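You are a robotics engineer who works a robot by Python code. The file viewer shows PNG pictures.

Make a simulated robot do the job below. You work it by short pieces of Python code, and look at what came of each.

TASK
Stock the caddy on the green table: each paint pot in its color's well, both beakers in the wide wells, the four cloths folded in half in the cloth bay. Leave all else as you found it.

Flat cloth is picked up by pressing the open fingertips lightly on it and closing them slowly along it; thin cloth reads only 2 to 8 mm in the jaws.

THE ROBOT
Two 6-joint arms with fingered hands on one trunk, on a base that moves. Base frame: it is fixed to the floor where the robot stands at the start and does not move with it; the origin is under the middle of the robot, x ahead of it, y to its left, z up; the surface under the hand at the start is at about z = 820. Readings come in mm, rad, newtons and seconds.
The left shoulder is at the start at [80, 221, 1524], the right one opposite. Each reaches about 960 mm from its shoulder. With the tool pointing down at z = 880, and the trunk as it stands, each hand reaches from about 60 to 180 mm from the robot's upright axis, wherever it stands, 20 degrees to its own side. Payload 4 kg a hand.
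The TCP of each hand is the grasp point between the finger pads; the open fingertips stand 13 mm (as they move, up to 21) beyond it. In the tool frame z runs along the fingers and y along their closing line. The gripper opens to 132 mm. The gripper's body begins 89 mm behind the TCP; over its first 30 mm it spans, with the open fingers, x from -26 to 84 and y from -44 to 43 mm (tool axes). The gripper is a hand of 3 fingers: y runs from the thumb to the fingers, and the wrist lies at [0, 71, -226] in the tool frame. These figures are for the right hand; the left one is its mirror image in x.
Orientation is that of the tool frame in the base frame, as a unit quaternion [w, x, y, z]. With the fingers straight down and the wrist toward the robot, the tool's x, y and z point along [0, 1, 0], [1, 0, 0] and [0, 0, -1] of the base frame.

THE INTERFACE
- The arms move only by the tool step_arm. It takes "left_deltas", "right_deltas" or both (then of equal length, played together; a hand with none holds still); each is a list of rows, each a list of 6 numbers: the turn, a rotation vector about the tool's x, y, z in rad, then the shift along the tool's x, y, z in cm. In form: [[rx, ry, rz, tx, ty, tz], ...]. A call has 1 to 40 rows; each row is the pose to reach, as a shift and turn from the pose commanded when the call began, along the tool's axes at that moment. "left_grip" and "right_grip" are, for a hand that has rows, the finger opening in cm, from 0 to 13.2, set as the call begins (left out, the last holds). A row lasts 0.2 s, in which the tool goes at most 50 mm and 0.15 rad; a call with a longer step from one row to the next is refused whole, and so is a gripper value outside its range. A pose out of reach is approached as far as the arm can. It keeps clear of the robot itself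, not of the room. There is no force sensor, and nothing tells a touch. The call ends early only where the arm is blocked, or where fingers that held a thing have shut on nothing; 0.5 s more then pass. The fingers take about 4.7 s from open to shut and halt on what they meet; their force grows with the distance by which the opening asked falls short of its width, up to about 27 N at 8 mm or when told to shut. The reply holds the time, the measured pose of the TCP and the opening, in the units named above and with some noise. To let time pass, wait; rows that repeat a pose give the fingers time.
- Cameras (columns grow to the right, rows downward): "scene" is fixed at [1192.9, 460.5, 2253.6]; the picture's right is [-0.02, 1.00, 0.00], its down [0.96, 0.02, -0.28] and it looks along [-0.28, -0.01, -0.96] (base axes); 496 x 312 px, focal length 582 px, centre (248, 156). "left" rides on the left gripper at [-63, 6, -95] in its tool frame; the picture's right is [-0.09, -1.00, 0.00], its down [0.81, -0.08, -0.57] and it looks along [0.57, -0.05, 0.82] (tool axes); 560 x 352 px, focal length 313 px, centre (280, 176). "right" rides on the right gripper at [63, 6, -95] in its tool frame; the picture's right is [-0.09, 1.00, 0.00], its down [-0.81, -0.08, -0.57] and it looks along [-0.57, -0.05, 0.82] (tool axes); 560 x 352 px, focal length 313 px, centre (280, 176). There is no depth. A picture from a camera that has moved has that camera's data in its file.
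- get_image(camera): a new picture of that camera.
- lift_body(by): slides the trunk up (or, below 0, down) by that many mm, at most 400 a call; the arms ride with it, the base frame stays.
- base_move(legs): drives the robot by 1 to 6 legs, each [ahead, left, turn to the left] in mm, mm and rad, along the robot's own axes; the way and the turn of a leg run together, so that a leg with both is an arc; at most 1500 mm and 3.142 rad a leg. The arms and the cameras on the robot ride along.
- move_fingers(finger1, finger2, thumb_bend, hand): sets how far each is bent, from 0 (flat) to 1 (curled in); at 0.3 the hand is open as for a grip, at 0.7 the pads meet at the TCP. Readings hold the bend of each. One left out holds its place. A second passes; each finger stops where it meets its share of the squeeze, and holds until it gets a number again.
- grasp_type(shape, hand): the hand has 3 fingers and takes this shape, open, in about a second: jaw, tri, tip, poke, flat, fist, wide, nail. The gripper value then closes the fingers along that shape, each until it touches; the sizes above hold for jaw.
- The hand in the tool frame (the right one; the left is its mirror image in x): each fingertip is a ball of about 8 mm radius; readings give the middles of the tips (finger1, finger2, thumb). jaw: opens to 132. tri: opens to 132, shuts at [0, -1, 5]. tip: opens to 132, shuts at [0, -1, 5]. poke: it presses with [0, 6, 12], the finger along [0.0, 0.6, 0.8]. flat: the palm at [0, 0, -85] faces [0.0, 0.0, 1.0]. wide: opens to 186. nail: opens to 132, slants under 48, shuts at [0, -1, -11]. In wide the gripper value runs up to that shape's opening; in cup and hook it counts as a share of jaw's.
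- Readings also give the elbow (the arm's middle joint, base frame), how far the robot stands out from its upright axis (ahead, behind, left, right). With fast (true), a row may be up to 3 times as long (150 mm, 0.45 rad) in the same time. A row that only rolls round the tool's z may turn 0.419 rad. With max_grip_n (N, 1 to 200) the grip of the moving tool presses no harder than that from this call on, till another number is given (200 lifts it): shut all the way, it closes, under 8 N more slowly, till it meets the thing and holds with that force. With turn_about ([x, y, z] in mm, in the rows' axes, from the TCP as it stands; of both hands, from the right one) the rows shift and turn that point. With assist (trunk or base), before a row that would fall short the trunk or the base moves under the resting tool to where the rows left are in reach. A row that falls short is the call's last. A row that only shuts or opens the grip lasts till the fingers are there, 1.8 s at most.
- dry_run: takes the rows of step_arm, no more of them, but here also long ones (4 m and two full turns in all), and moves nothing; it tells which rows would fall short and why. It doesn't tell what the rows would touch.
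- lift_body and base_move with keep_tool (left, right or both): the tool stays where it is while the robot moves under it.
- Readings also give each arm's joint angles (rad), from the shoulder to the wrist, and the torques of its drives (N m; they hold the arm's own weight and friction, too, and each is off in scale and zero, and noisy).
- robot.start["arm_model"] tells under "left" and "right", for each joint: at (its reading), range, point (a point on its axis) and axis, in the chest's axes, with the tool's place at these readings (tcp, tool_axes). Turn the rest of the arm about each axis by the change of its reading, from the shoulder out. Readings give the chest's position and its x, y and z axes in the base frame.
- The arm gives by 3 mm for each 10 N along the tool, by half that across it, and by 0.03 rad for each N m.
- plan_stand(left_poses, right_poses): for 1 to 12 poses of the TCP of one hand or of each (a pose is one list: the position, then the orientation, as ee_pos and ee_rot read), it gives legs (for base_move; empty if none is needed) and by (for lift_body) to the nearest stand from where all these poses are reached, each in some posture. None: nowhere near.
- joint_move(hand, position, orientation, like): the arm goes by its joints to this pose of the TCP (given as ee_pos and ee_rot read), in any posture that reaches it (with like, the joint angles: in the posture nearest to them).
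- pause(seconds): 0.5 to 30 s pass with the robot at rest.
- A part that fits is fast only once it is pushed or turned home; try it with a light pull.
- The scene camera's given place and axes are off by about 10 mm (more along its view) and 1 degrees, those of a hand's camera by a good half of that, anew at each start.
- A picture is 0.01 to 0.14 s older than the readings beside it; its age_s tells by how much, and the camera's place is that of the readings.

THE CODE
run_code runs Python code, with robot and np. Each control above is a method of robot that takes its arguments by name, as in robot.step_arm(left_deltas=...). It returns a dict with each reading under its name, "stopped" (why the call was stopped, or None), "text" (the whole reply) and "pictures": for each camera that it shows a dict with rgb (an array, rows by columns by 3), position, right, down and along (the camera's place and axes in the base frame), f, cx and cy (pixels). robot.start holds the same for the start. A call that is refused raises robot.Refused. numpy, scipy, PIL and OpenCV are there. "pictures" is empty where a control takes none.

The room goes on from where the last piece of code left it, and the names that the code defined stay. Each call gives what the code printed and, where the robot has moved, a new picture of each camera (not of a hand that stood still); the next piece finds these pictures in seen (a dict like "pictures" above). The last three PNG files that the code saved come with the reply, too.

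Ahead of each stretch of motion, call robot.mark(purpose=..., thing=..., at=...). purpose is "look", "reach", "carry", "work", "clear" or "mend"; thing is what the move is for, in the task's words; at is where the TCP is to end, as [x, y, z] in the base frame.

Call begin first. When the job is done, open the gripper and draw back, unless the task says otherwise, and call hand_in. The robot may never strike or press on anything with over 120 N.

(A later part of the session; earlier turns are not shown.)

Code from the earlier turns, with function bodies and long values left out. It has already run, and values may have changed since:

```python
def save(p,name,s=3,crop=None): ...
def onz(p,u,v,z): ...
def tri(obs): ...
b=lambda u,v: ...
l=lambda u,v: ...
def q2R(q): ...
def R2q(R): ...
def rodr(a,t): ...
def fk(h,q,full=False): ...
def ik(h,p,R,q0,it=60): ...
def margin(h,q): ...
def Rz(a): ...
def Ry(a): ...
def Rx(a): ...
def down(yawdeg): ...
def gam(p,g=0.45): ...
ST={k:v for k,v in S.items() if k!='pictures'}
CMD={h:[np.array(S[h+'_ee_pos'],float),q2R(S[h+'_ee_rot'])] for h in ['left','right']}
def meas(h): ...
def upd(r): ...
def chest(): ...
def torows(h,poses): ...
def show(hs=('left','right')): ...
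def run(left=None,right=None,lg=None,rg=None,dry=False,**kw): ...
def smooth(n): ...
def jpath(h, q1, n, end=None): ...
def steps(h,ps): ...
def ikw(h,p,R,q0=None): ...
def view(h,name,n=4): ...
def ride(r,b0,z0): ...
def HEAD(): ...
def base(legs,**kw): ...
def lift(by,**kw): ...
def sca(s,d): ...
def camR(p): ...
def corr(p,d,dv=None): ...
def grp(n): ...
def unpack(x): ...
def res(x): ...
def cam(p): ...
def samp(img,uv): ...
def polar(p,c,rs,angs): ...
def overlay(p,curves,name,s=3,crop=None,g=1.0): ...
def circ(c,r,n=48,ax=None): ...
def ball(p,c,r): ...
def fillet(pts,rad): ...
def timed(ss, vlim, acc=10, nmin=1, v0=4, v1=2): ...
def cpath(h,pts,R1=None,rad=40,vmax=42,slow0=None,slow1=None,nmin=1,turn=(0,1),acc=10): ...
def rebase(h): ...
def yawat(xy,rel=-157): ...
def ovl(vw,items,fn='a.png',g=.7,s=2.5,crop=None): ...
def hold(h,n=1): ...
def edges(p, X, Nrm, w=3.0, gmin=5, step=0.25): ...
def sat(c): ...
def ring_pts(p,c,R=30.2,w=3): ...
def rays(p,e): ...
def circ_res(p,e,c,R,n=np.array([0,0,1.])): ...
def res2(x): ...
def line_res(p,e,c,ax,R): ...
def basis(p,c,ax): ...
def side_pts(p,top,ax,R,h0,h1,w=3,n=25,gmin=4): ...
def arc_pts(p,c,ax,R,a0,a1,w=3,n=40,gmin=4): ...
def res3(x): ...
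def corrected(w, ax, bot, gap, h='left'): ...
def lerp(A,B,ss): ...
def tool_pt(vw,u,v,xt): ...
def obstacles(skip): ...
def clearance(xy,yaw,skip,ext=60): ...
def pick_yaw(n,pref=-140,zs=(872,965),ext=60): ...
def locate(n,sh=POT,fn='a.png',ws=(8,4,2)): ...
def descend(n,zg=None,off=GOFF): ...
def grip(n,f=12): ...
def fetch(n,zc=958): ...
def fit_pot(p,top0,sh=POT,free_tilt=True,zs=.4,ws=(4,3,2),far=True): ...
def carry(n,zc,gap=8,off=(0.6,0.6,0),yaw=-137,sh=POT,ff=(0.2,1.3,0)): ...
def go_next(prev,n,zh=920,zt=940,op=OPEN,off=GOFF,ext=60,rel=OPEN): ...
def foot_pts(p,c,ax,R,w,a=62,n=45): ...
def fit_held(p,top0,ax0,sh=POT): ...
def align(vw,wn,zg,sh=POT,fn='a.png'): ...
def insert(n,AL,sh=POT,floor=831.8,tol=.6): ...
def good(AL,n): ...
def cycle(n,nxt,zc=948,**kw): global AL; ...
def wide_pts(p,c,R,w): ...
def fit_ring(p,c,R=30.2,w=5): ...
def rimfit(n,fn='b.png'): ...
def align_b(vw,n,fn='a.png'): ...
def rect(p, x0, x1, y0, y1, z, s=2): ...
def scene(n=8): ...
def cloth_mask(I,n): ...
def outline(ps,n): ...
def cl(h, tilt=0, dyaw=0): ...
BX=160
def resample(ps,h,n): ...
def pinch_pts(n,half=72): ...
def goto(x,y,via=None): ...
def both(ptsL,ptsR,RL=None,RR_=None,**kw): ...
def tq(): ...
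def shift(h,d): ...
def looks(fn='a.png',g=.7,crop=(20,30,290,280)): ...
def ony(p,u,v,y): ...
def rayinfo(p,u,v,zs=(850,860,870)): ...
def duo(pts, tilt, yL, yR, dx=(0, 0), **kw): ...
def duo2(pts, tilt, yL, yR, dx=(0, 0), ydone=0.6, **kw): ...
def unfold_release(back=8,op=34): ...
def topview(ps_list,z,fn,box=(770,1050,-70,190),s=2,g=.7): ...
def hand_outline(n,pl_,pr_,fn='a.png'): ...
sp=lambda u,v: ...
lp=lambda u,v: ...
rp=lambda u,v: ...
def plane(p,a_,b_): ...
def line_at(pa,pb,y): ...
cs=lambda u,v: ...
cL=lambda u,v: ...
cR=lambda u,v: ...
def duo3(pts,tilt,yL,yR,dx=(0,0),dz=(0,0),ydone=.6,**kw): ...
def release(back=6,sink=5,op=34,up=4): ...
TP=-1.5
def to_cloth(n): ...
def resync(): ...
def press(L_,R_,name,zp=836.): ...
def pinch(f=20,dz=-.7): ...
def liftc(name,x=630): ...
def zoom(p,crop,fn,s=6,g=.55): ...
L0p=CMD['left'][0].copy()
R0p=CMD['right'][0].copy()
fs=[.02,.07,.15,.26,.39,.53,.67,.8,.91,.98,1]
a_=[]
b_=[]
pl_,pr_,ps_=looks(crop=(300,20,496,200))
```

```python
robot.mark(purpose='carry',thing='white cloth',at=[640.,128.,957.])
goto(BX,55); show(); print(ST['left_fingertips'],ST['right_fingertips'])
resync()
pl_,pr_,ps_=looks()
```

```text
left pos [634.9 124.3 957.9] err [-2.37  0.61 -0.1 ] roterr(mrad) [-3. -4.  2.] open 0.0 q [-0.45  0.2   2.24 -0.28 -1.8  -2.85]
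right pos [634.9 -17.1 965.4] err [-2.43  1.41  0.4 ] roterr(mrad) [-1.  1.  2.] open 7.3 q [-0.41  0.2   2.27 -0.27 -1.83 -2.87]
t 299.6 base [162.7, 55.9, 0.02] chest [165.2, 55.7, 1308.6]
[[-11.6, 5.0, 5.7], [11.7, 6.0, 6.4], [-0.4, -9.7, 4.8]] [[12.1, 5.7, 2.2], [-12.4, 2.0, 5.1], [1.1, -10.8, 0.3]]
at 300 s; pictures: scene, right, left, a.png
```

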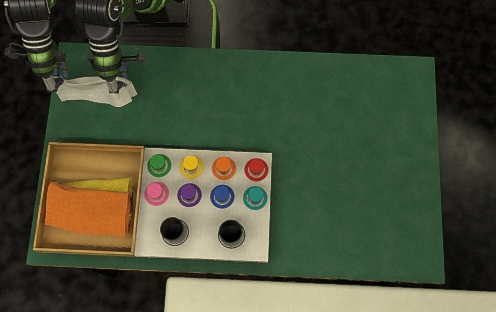

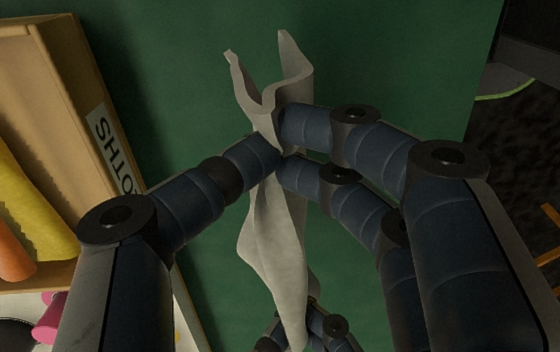

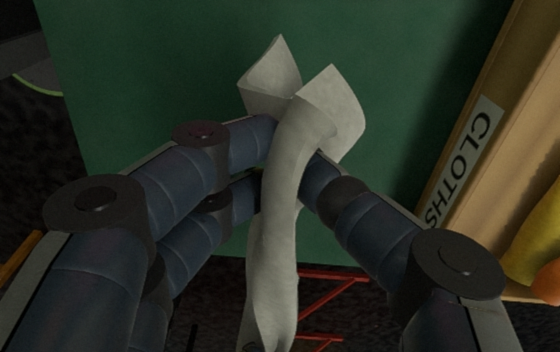

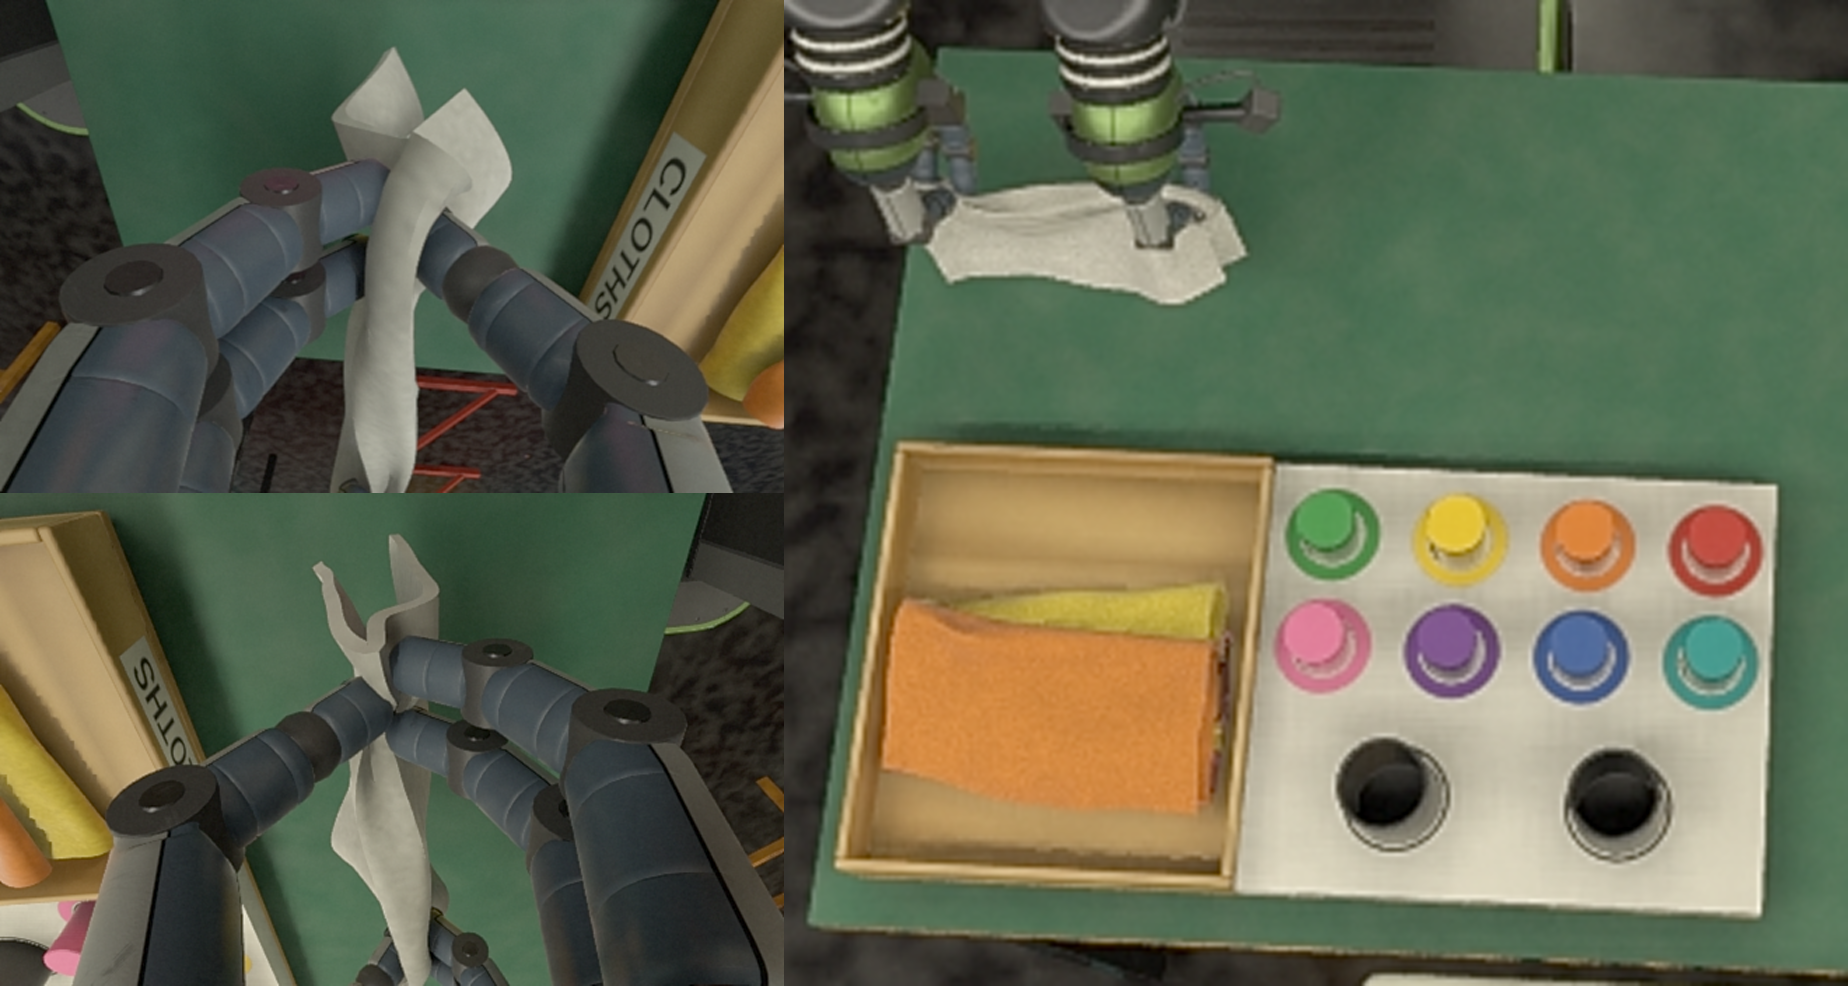

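```python
print('R far',tri([(pr_,229,52),(ps_,62.1,101.3)]))
print('L far',tri([(pl_,331,64),(ps_,131.9,100.8)]))
print('L near',tri([(pl_,280,35),(ps_,137.5,94.5)]))
print('flare',tri([(pl_,365,125),(pr_,237,249),(ps_,118.5,106.9)]))
a_,b_=duo3([(710,997),(958,997),(958,972)],13,128,-14,dz=(-7,7),rad=22,vmax=30,turn=(.2,.9))
print(len(a_)); r=run(a_,b_,dry=True)
```

```text
R far (array([663.11, -38.16, 873.36]), [np.float64(1.9725228738548946), np.float64(0.4360381212350429)])
L far (array([659.98, 141.  , 882.4 ]), [np.float64(0.2895281979408228), np.float64(0.055083740109801584)])
L near (array([633.11, 147.94, 859.15]), [np.float64(0.9602131309465778), np.float64(0.18950596198932296)])
flare (array([681.43, 112.31, 891.33]), [np.float64(3.6064611981964267), np.float64(1.044597699734107), np.float64(0.6270728753374485)])
15
every row is in reach
left fingertips at the last pose, as now bent (base frame): [[954.0, 139.0, 958.0], [954.0, 115.0, 957.0], [969.0, 127.0, 963.0]]
right fingertips at the last pose, as now bent (base frame): [[954.0, -27.0, 976.0], [957.0, -3.0, 974.0], [969.0, -15.0, 981.0]]
at 300 s; pictures: scene
```

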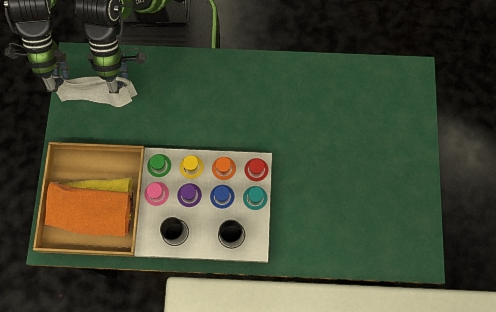

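```python
robot.mark(purpose='carry',thing='white cloth',at=[946.,129.,970.])
a_,b_=duo3([(700,997),(946,997),(946,974)],12,129,-13,dz=(-4,4),rad=20,vmax=28,turn=(.2,.9))
run(a_,b_); show(); print(ST['left_fingertips'],ST['right_fingertips'])
pl_,pr_,ps_=looks()
```

```text
left pos [946.  127.3 969.6] err [ 0.  -1.7 -0.4] roterr(mrad) [3. 5. 2.] open 0.0 q [-0.26  0.75  1.29 -0.22 -1.15 -2.9 ]
right pos [945.8 -14.8 977.8] err [-0.2 -1.8 -0.2] roterr(mrad) [4. 4. 0.] open 7.0 q [-0.24  0.74  1.33 -0.21 -1.18 -2.9 ]
t 303.4 base [162.7, 55.8, 0.02] chest [167.4, 54.2, 1308.7]
[[-11.6, 5.0, 5.7], [11.7, 6.0, 6.4], [-0.4, -9.7, 4.8]] [[12.1, 5.7, 2.2], [-12.4, 2.0, 5.1], [1.1, -10.8, 0.3]]
at 304 s; pictures: scene, right, left, a.png
```

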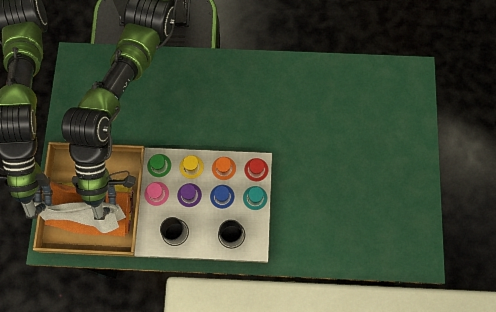

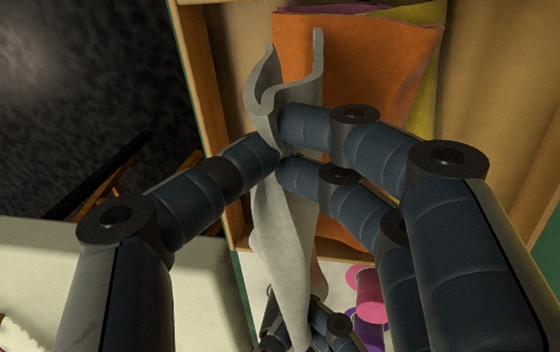

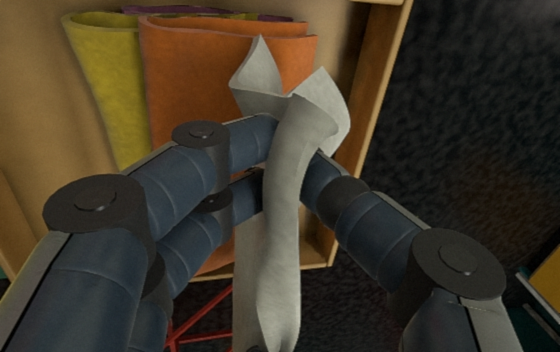

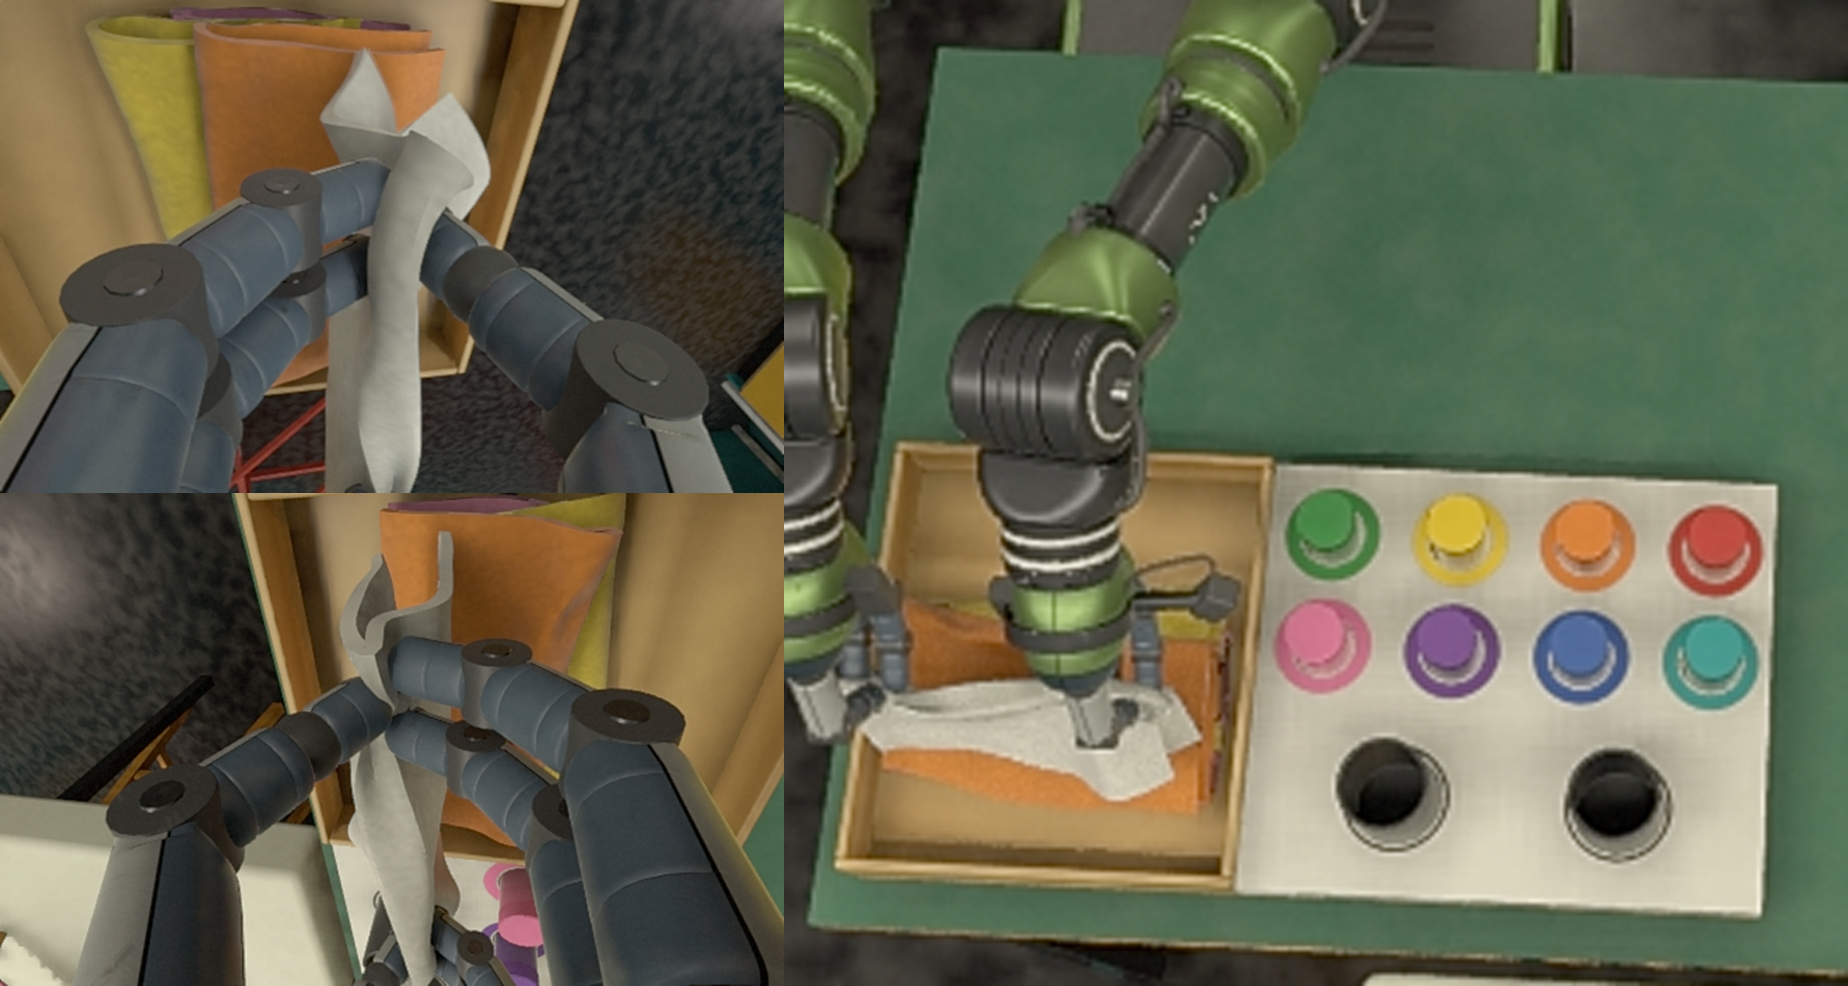

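```python
robot.mark(purpose='carry',thing='white cloth',at=[819.,133.,887.])
a_,b_=duo3([(926,958),(876,945),(836,921),(812,889)],13,133,-10,dx=(7,-7),dz=(-2,2),rad=25,vmax=16,slow1=(15,8))
print(len(a_)); run(a_,b_); show(); tq()
pl_,pr_,ps_=looks()
```

```text
12
left pos [819.  131.7 886.6] err [ 0.  -1.3 -0.4] roterr(mrad) [4. 7. 3.] open 0.0 q [-0.32  0.34  1.72 -0.27 -1.17 -2.85]
right pos [804.8 -11.  890.9] err [-0.2 -1.  -0.1] roterr(mrad) [ 4.  2. -1.] open 6.6 q [-0.33  0.3   1.78 -0.28 -1.2  -2.82]
t 306.5 base [162.7, 55.8, 0.02] chest [165.9, 54.2, 1308.7]
tq L 15.88 8.95 0.89 R 11.28 9.44 0.98
at 306 s; pictures: scene, right, left, a.png
```

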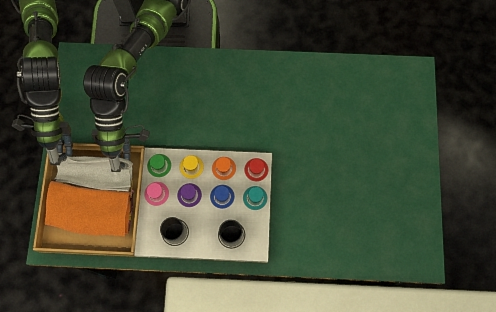

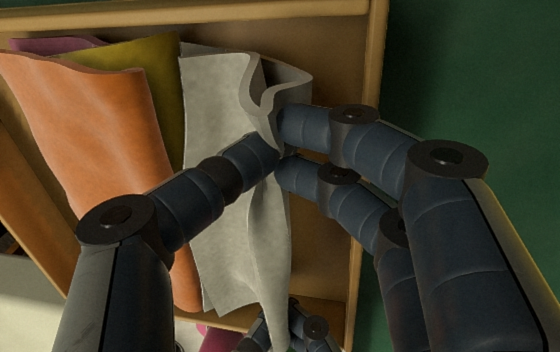

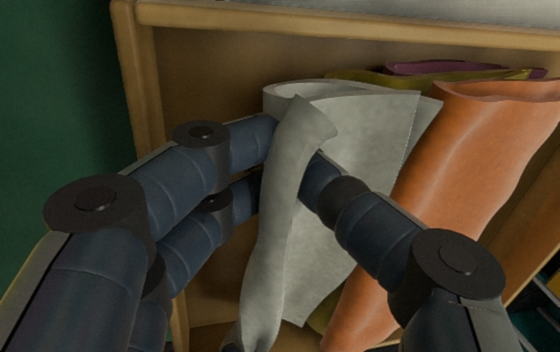

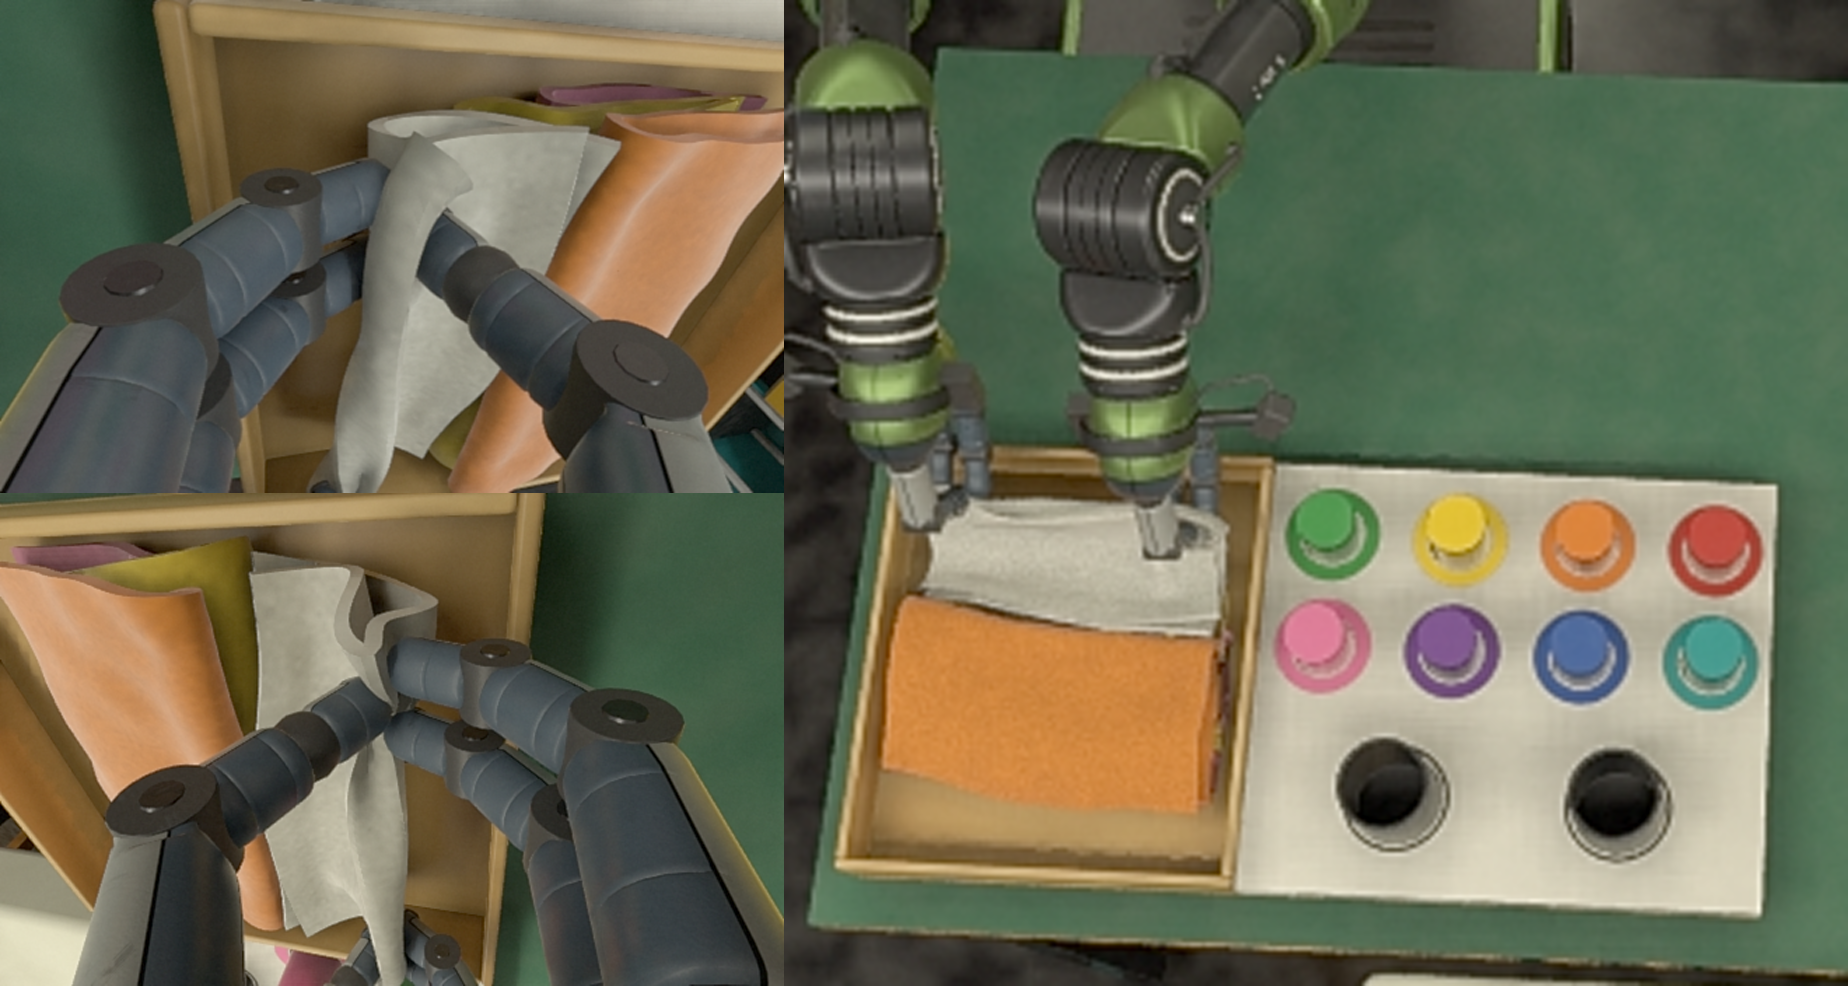

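```python
zoom(pr_,(110,15,400,200),'r.png',5,.7); zoom(pl_,(230,50,480,180),'l.png',5,.7); zoom(ps_,(35,135,150,215),'s.png',10,.9)
print('R top corner',tri([(pr_,180,57),(pl_,302,326)]))
print('L top corner',tri([(pl_,420,91),(pr_,214,316)]))
print('L low corner',tri([(pl_,443,101),(pr_,204,309)]))
```

```text
R top corner (array([862.07, -38.85, 851.92]), [np.float64(2.705523797334986), np.float64(1.6482417405076464)])
L top corner (array([878.87, 155.35, 870.55]), [np.float64(3.1946286291141024), np.float64(1.5281066890384007)])
L low corner (array([889.16, 151.53, 869.66]), [np.float64(2.306902155595023), np.float64(1.13434318778079)])
at 306 s; pictures: r.png, l.png, s.png
```

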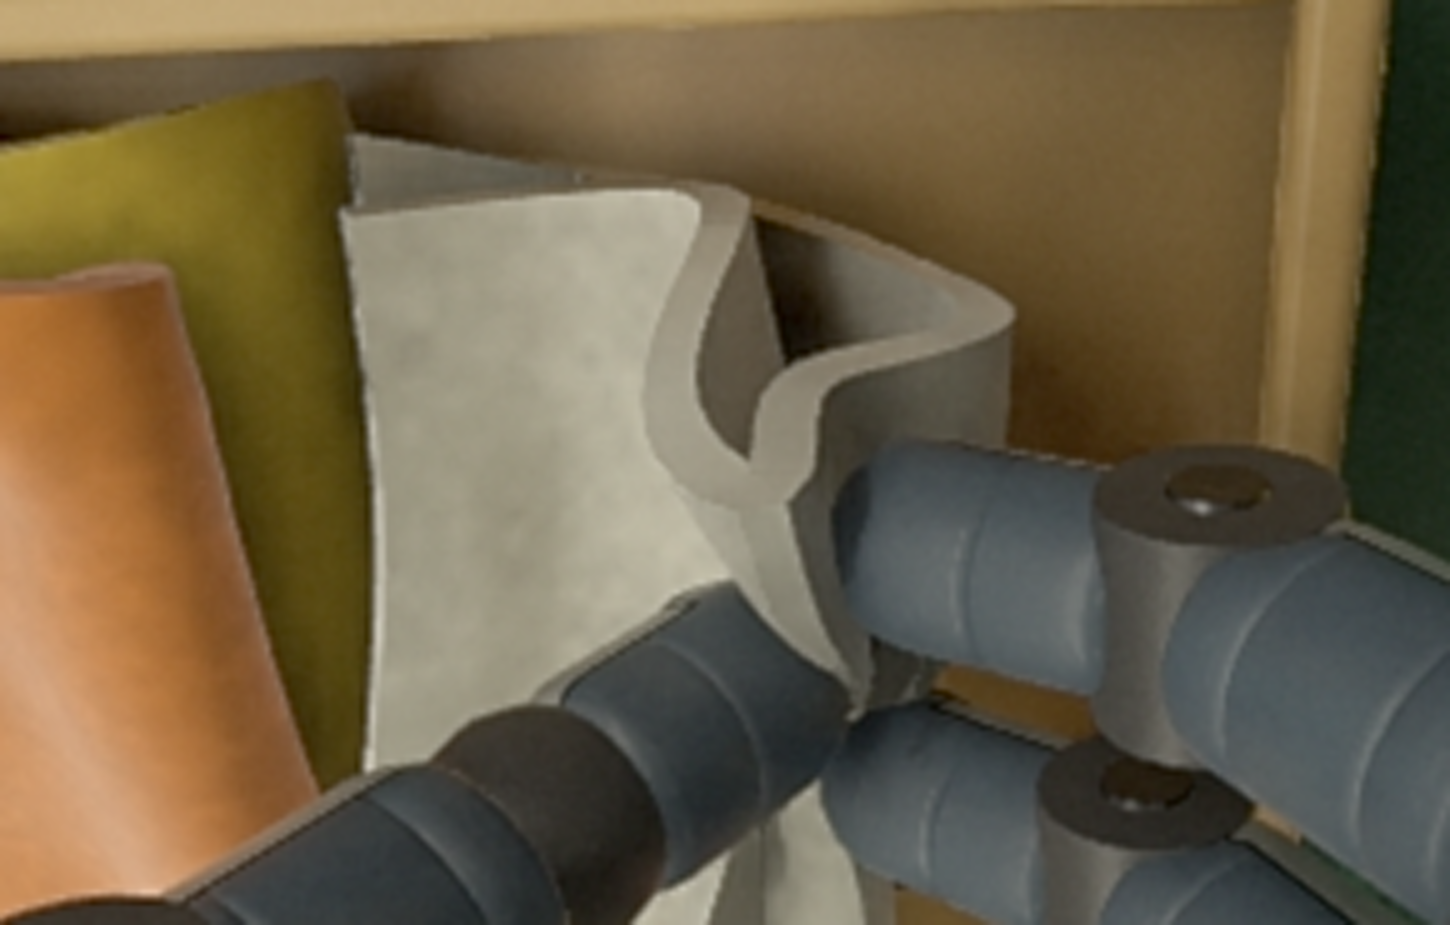

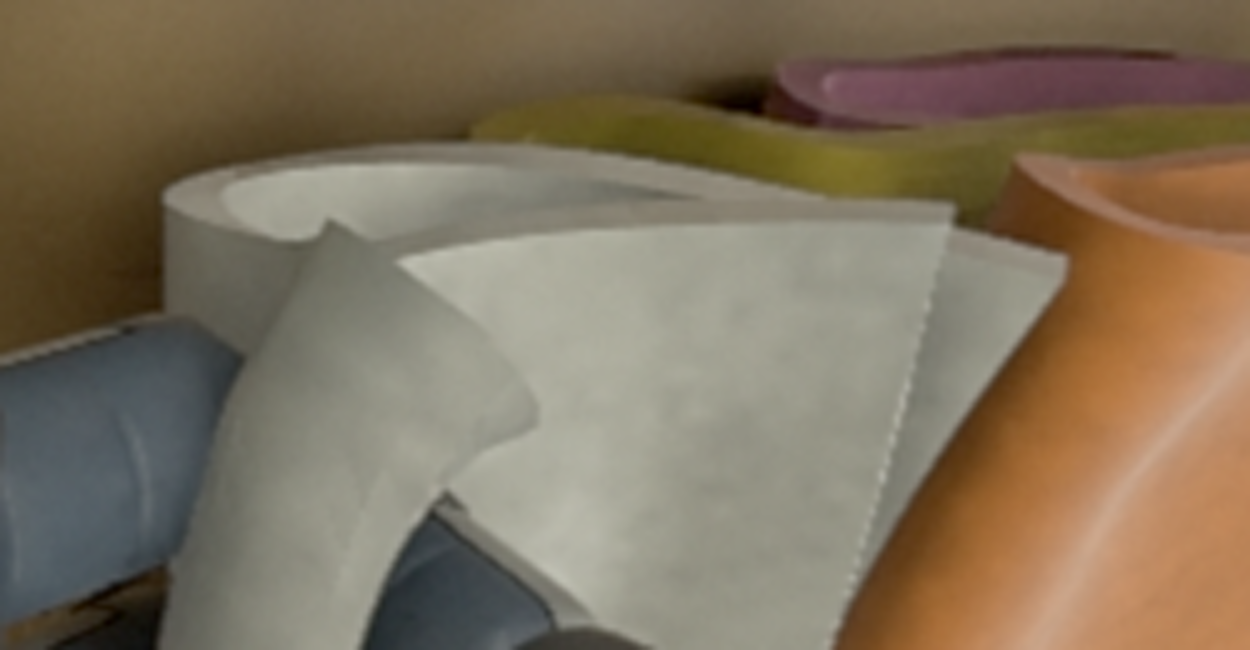

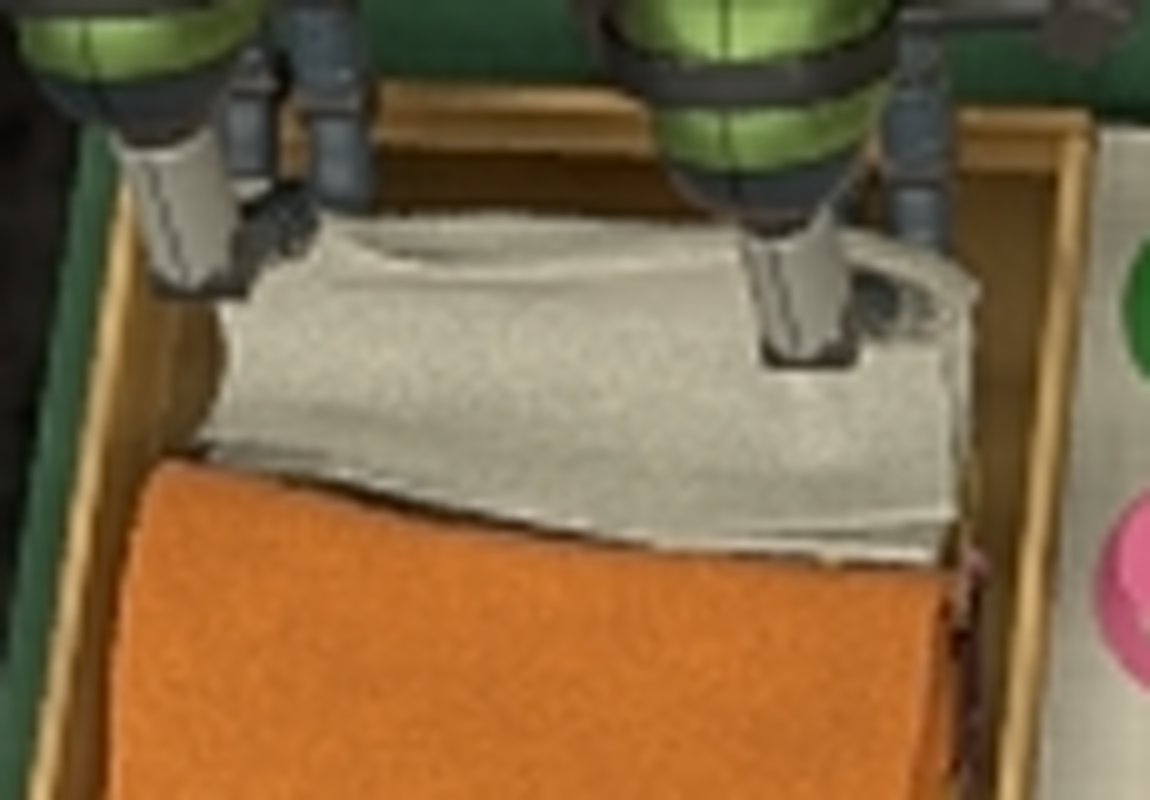

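```python
robot.mark(purpose='mend',thing='white cloth',at=[848.,133.,892.])
a_,b_=duo3([(845,950),(872,997),(940,997),(940,972)],15,132,-10,dx=(0,0),dz=(-3,3),rad=22,vmax=22)
print(len(a_)); run(a_,b_)
print(ST['left_fingertips'],ST['right_fingertips'])
a_,b_=duo3([(922,957),(880,941),(854,918),(841,894)],24,132,-10,dx=(7,-7),dz=(-2,2),rad=22,vmax=14,slow1=(15,8),turn=(.1,.9))
print(len(a_)); run(a_,b_); show(); tq()
pl_,pr_,ps_=looks()
```

```text
12
[[-11.6, 5.0, 5.7], [11.7, 6.0, 6.4], [-0.4, -9.7, 4.8]] [[12.1, 5.7, 2.2], [-12.4, 2.0, 5.1], [-0.2, -10.9, 1.8]]
11
left pos [847.8 130.6 892.3] err [-0.2 -1.4  0.3] roterr(mrad) [4. 1. 2.] open 0.0 q [-0.33  0.3   1.71 -0.36 -0.94 -2.79]
right pos [834.2 -11.  896.2] err [ 0.2 -1.   0.2] roterr(mrad) [ 2.  4. -1.] open 6.4 q [-0.33  0.26  1.77 -0.37 -0.98 -2.77]
t 312.2 base [162.7, 55.8, 0.02] chest [165.8, 54.2, 1308.7]
tq L 15.72 8.59 1.07 R 10.91 9.28 1.26
at 312 s; pictures: scene, right, left, a.png
```

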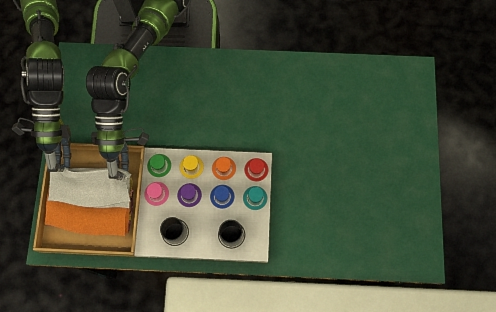

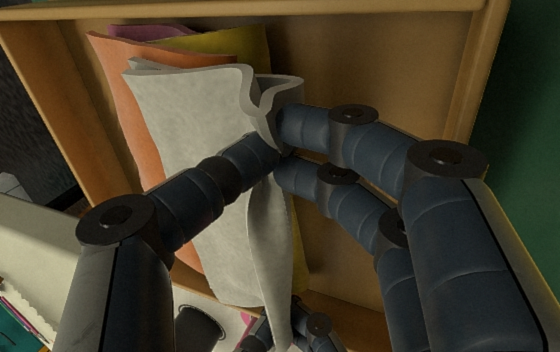

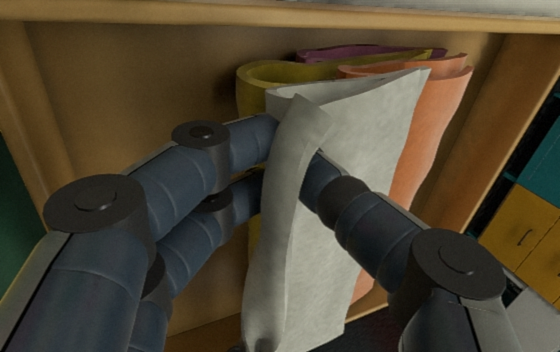

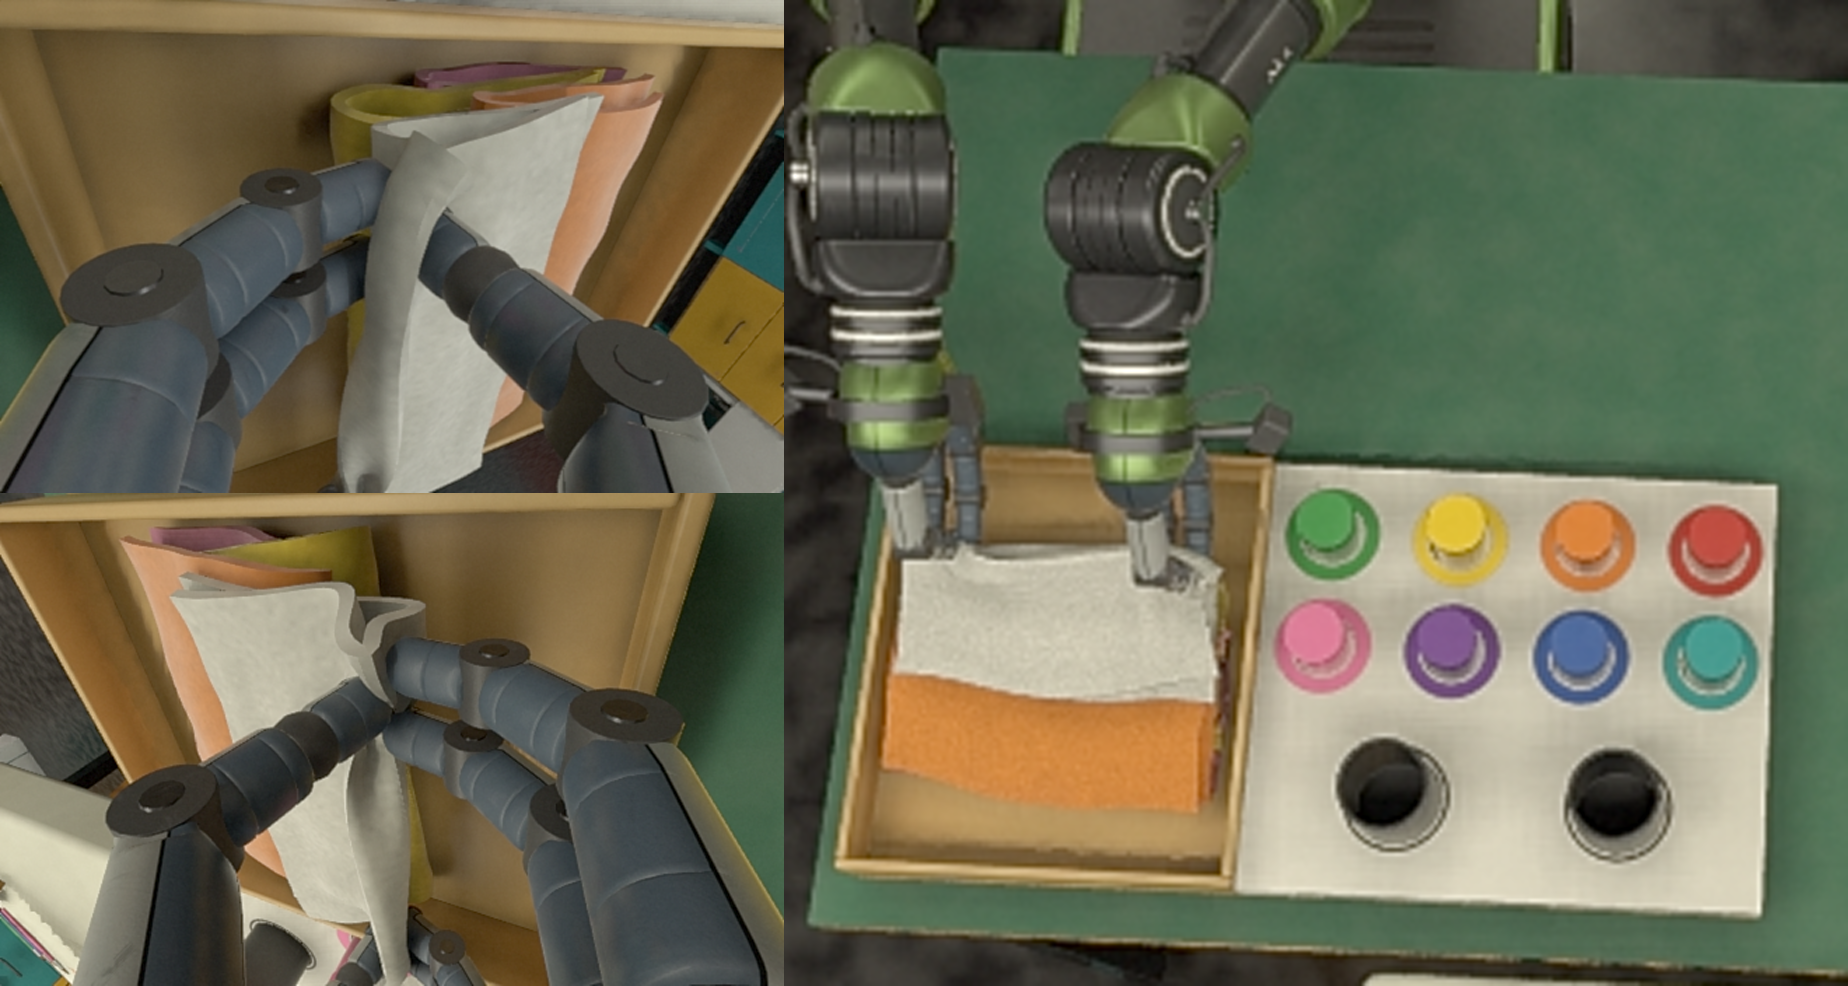

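```python
release(back=11,sink=8,op=40,up=4)
pl_,pr_,ps_=looks(fn='b.png')
print(CMD['left'][0],CMD['right'][0])
```

```text
41.4 39.6
[836. 132. 888.] [822. -10. 892.]
at 315 s; pictures: scene, right, left, b.png
```

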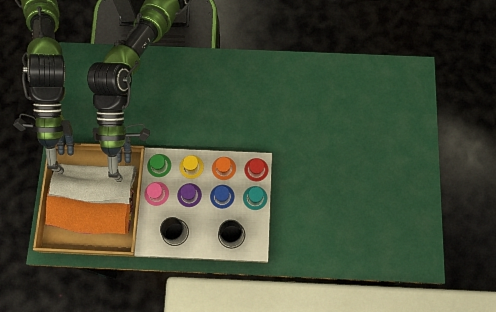

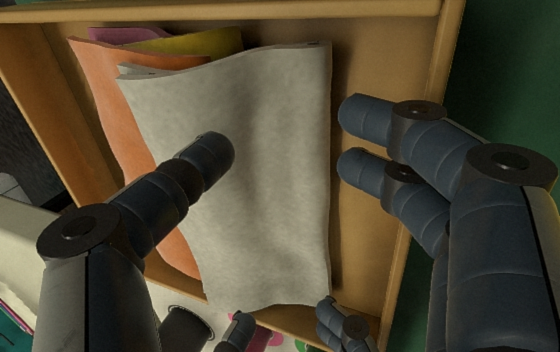

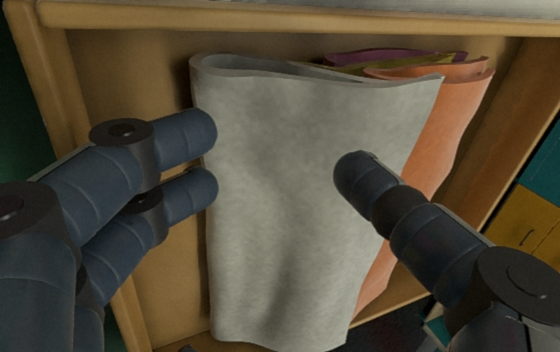

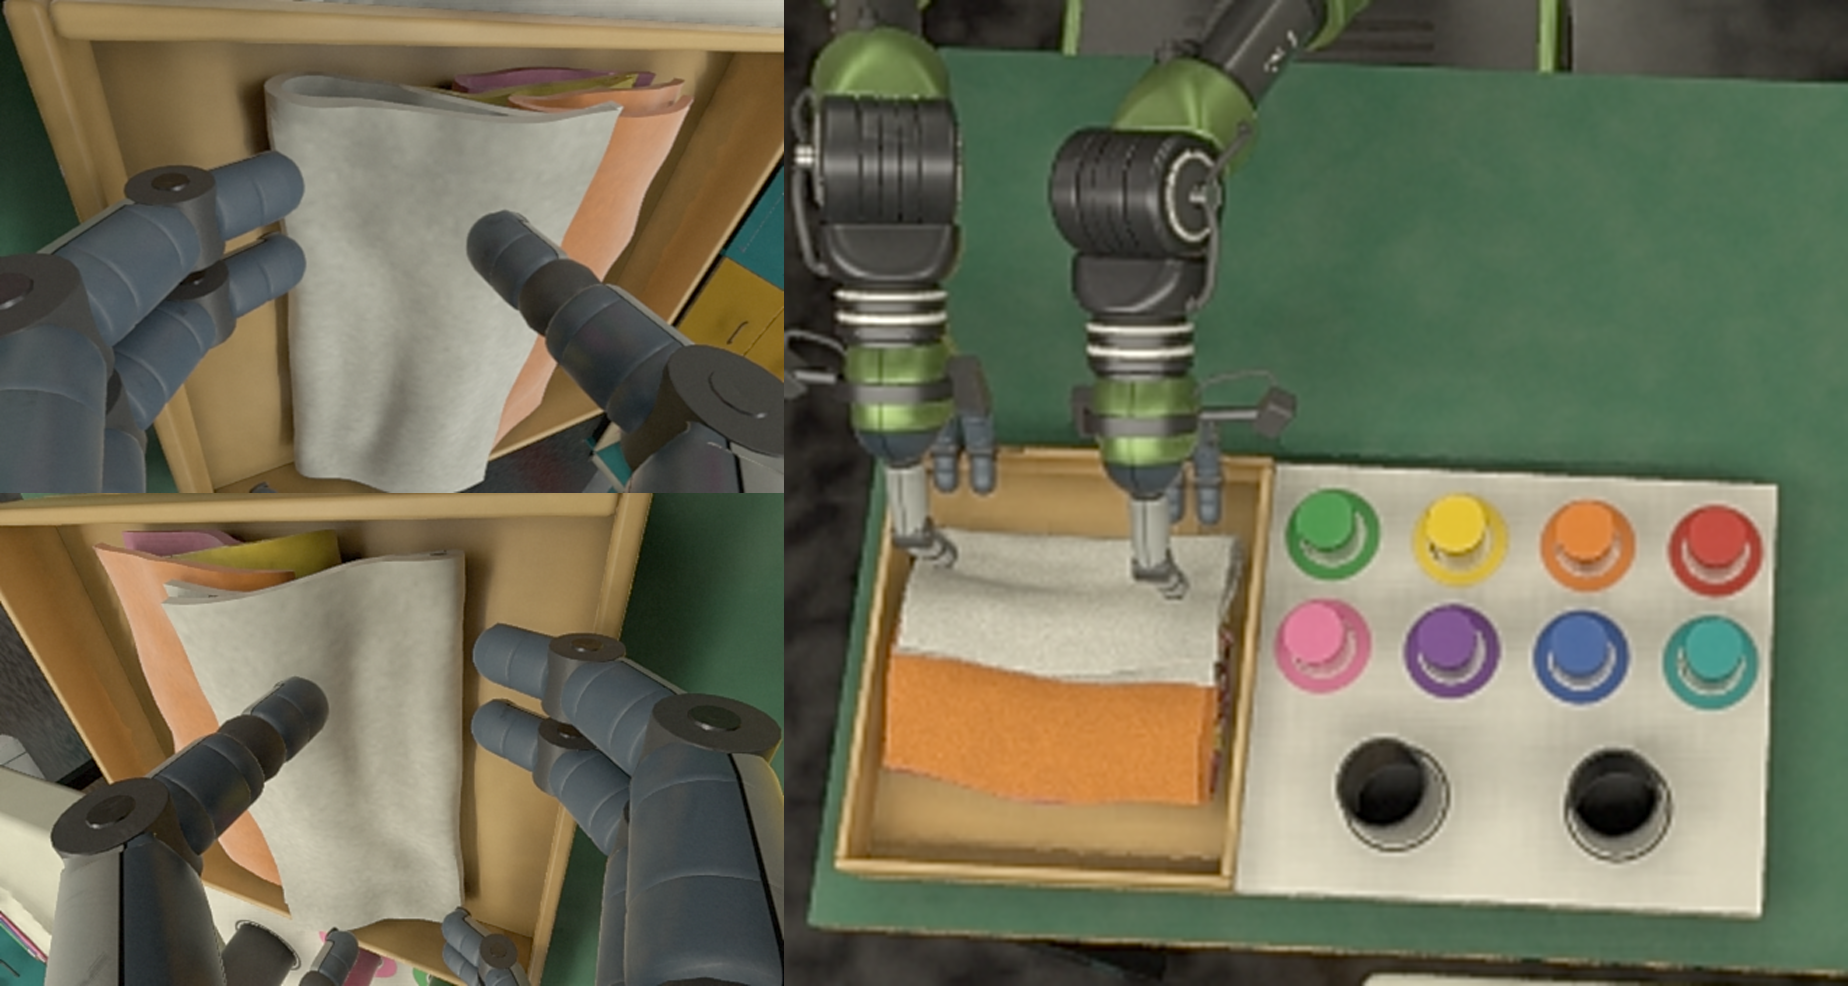

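```python
robot.mark(purpose='clear',thing='white cloth',at=[690.,140.,1010.])
a_,b_=duo3([(822,935),(690,1010)],15,140,-25,rad=30,vmax=30,slow0=(20,10),turn=(.3,1))
print(len(a_)); run(a_,b_,lg=90,rg=90); show()
pl_,pr_,ps_=looks()
save(ps_,'s.png',3)
topview([pl_,pr_,ps_],858,'t.png')
```

```text
10
left pos [ 689.9  138.3 1009.6] err [-0.1 -1.7 -0.4] roterr(mrad) [-2. -0.  1.] open 89.5 q [-0.42  0.23  2.3  -0.33 -1.61 -2.91]
right pos [ 690.2  -26.1 1009.7] err [ 0.2 -1.1 -0.3] roterr(mrad) [ 2. -0. -1.] open 91.5 q [-0.4   0.22  2.31 -0.34 -1.61 -2.91]
t 317.4 base [162.7, 55.8, 0.02] chest [165.2, 54.2, 1308.6]
at 317 s; pictures: scene, right, left, a.png, s.png, t.png
```

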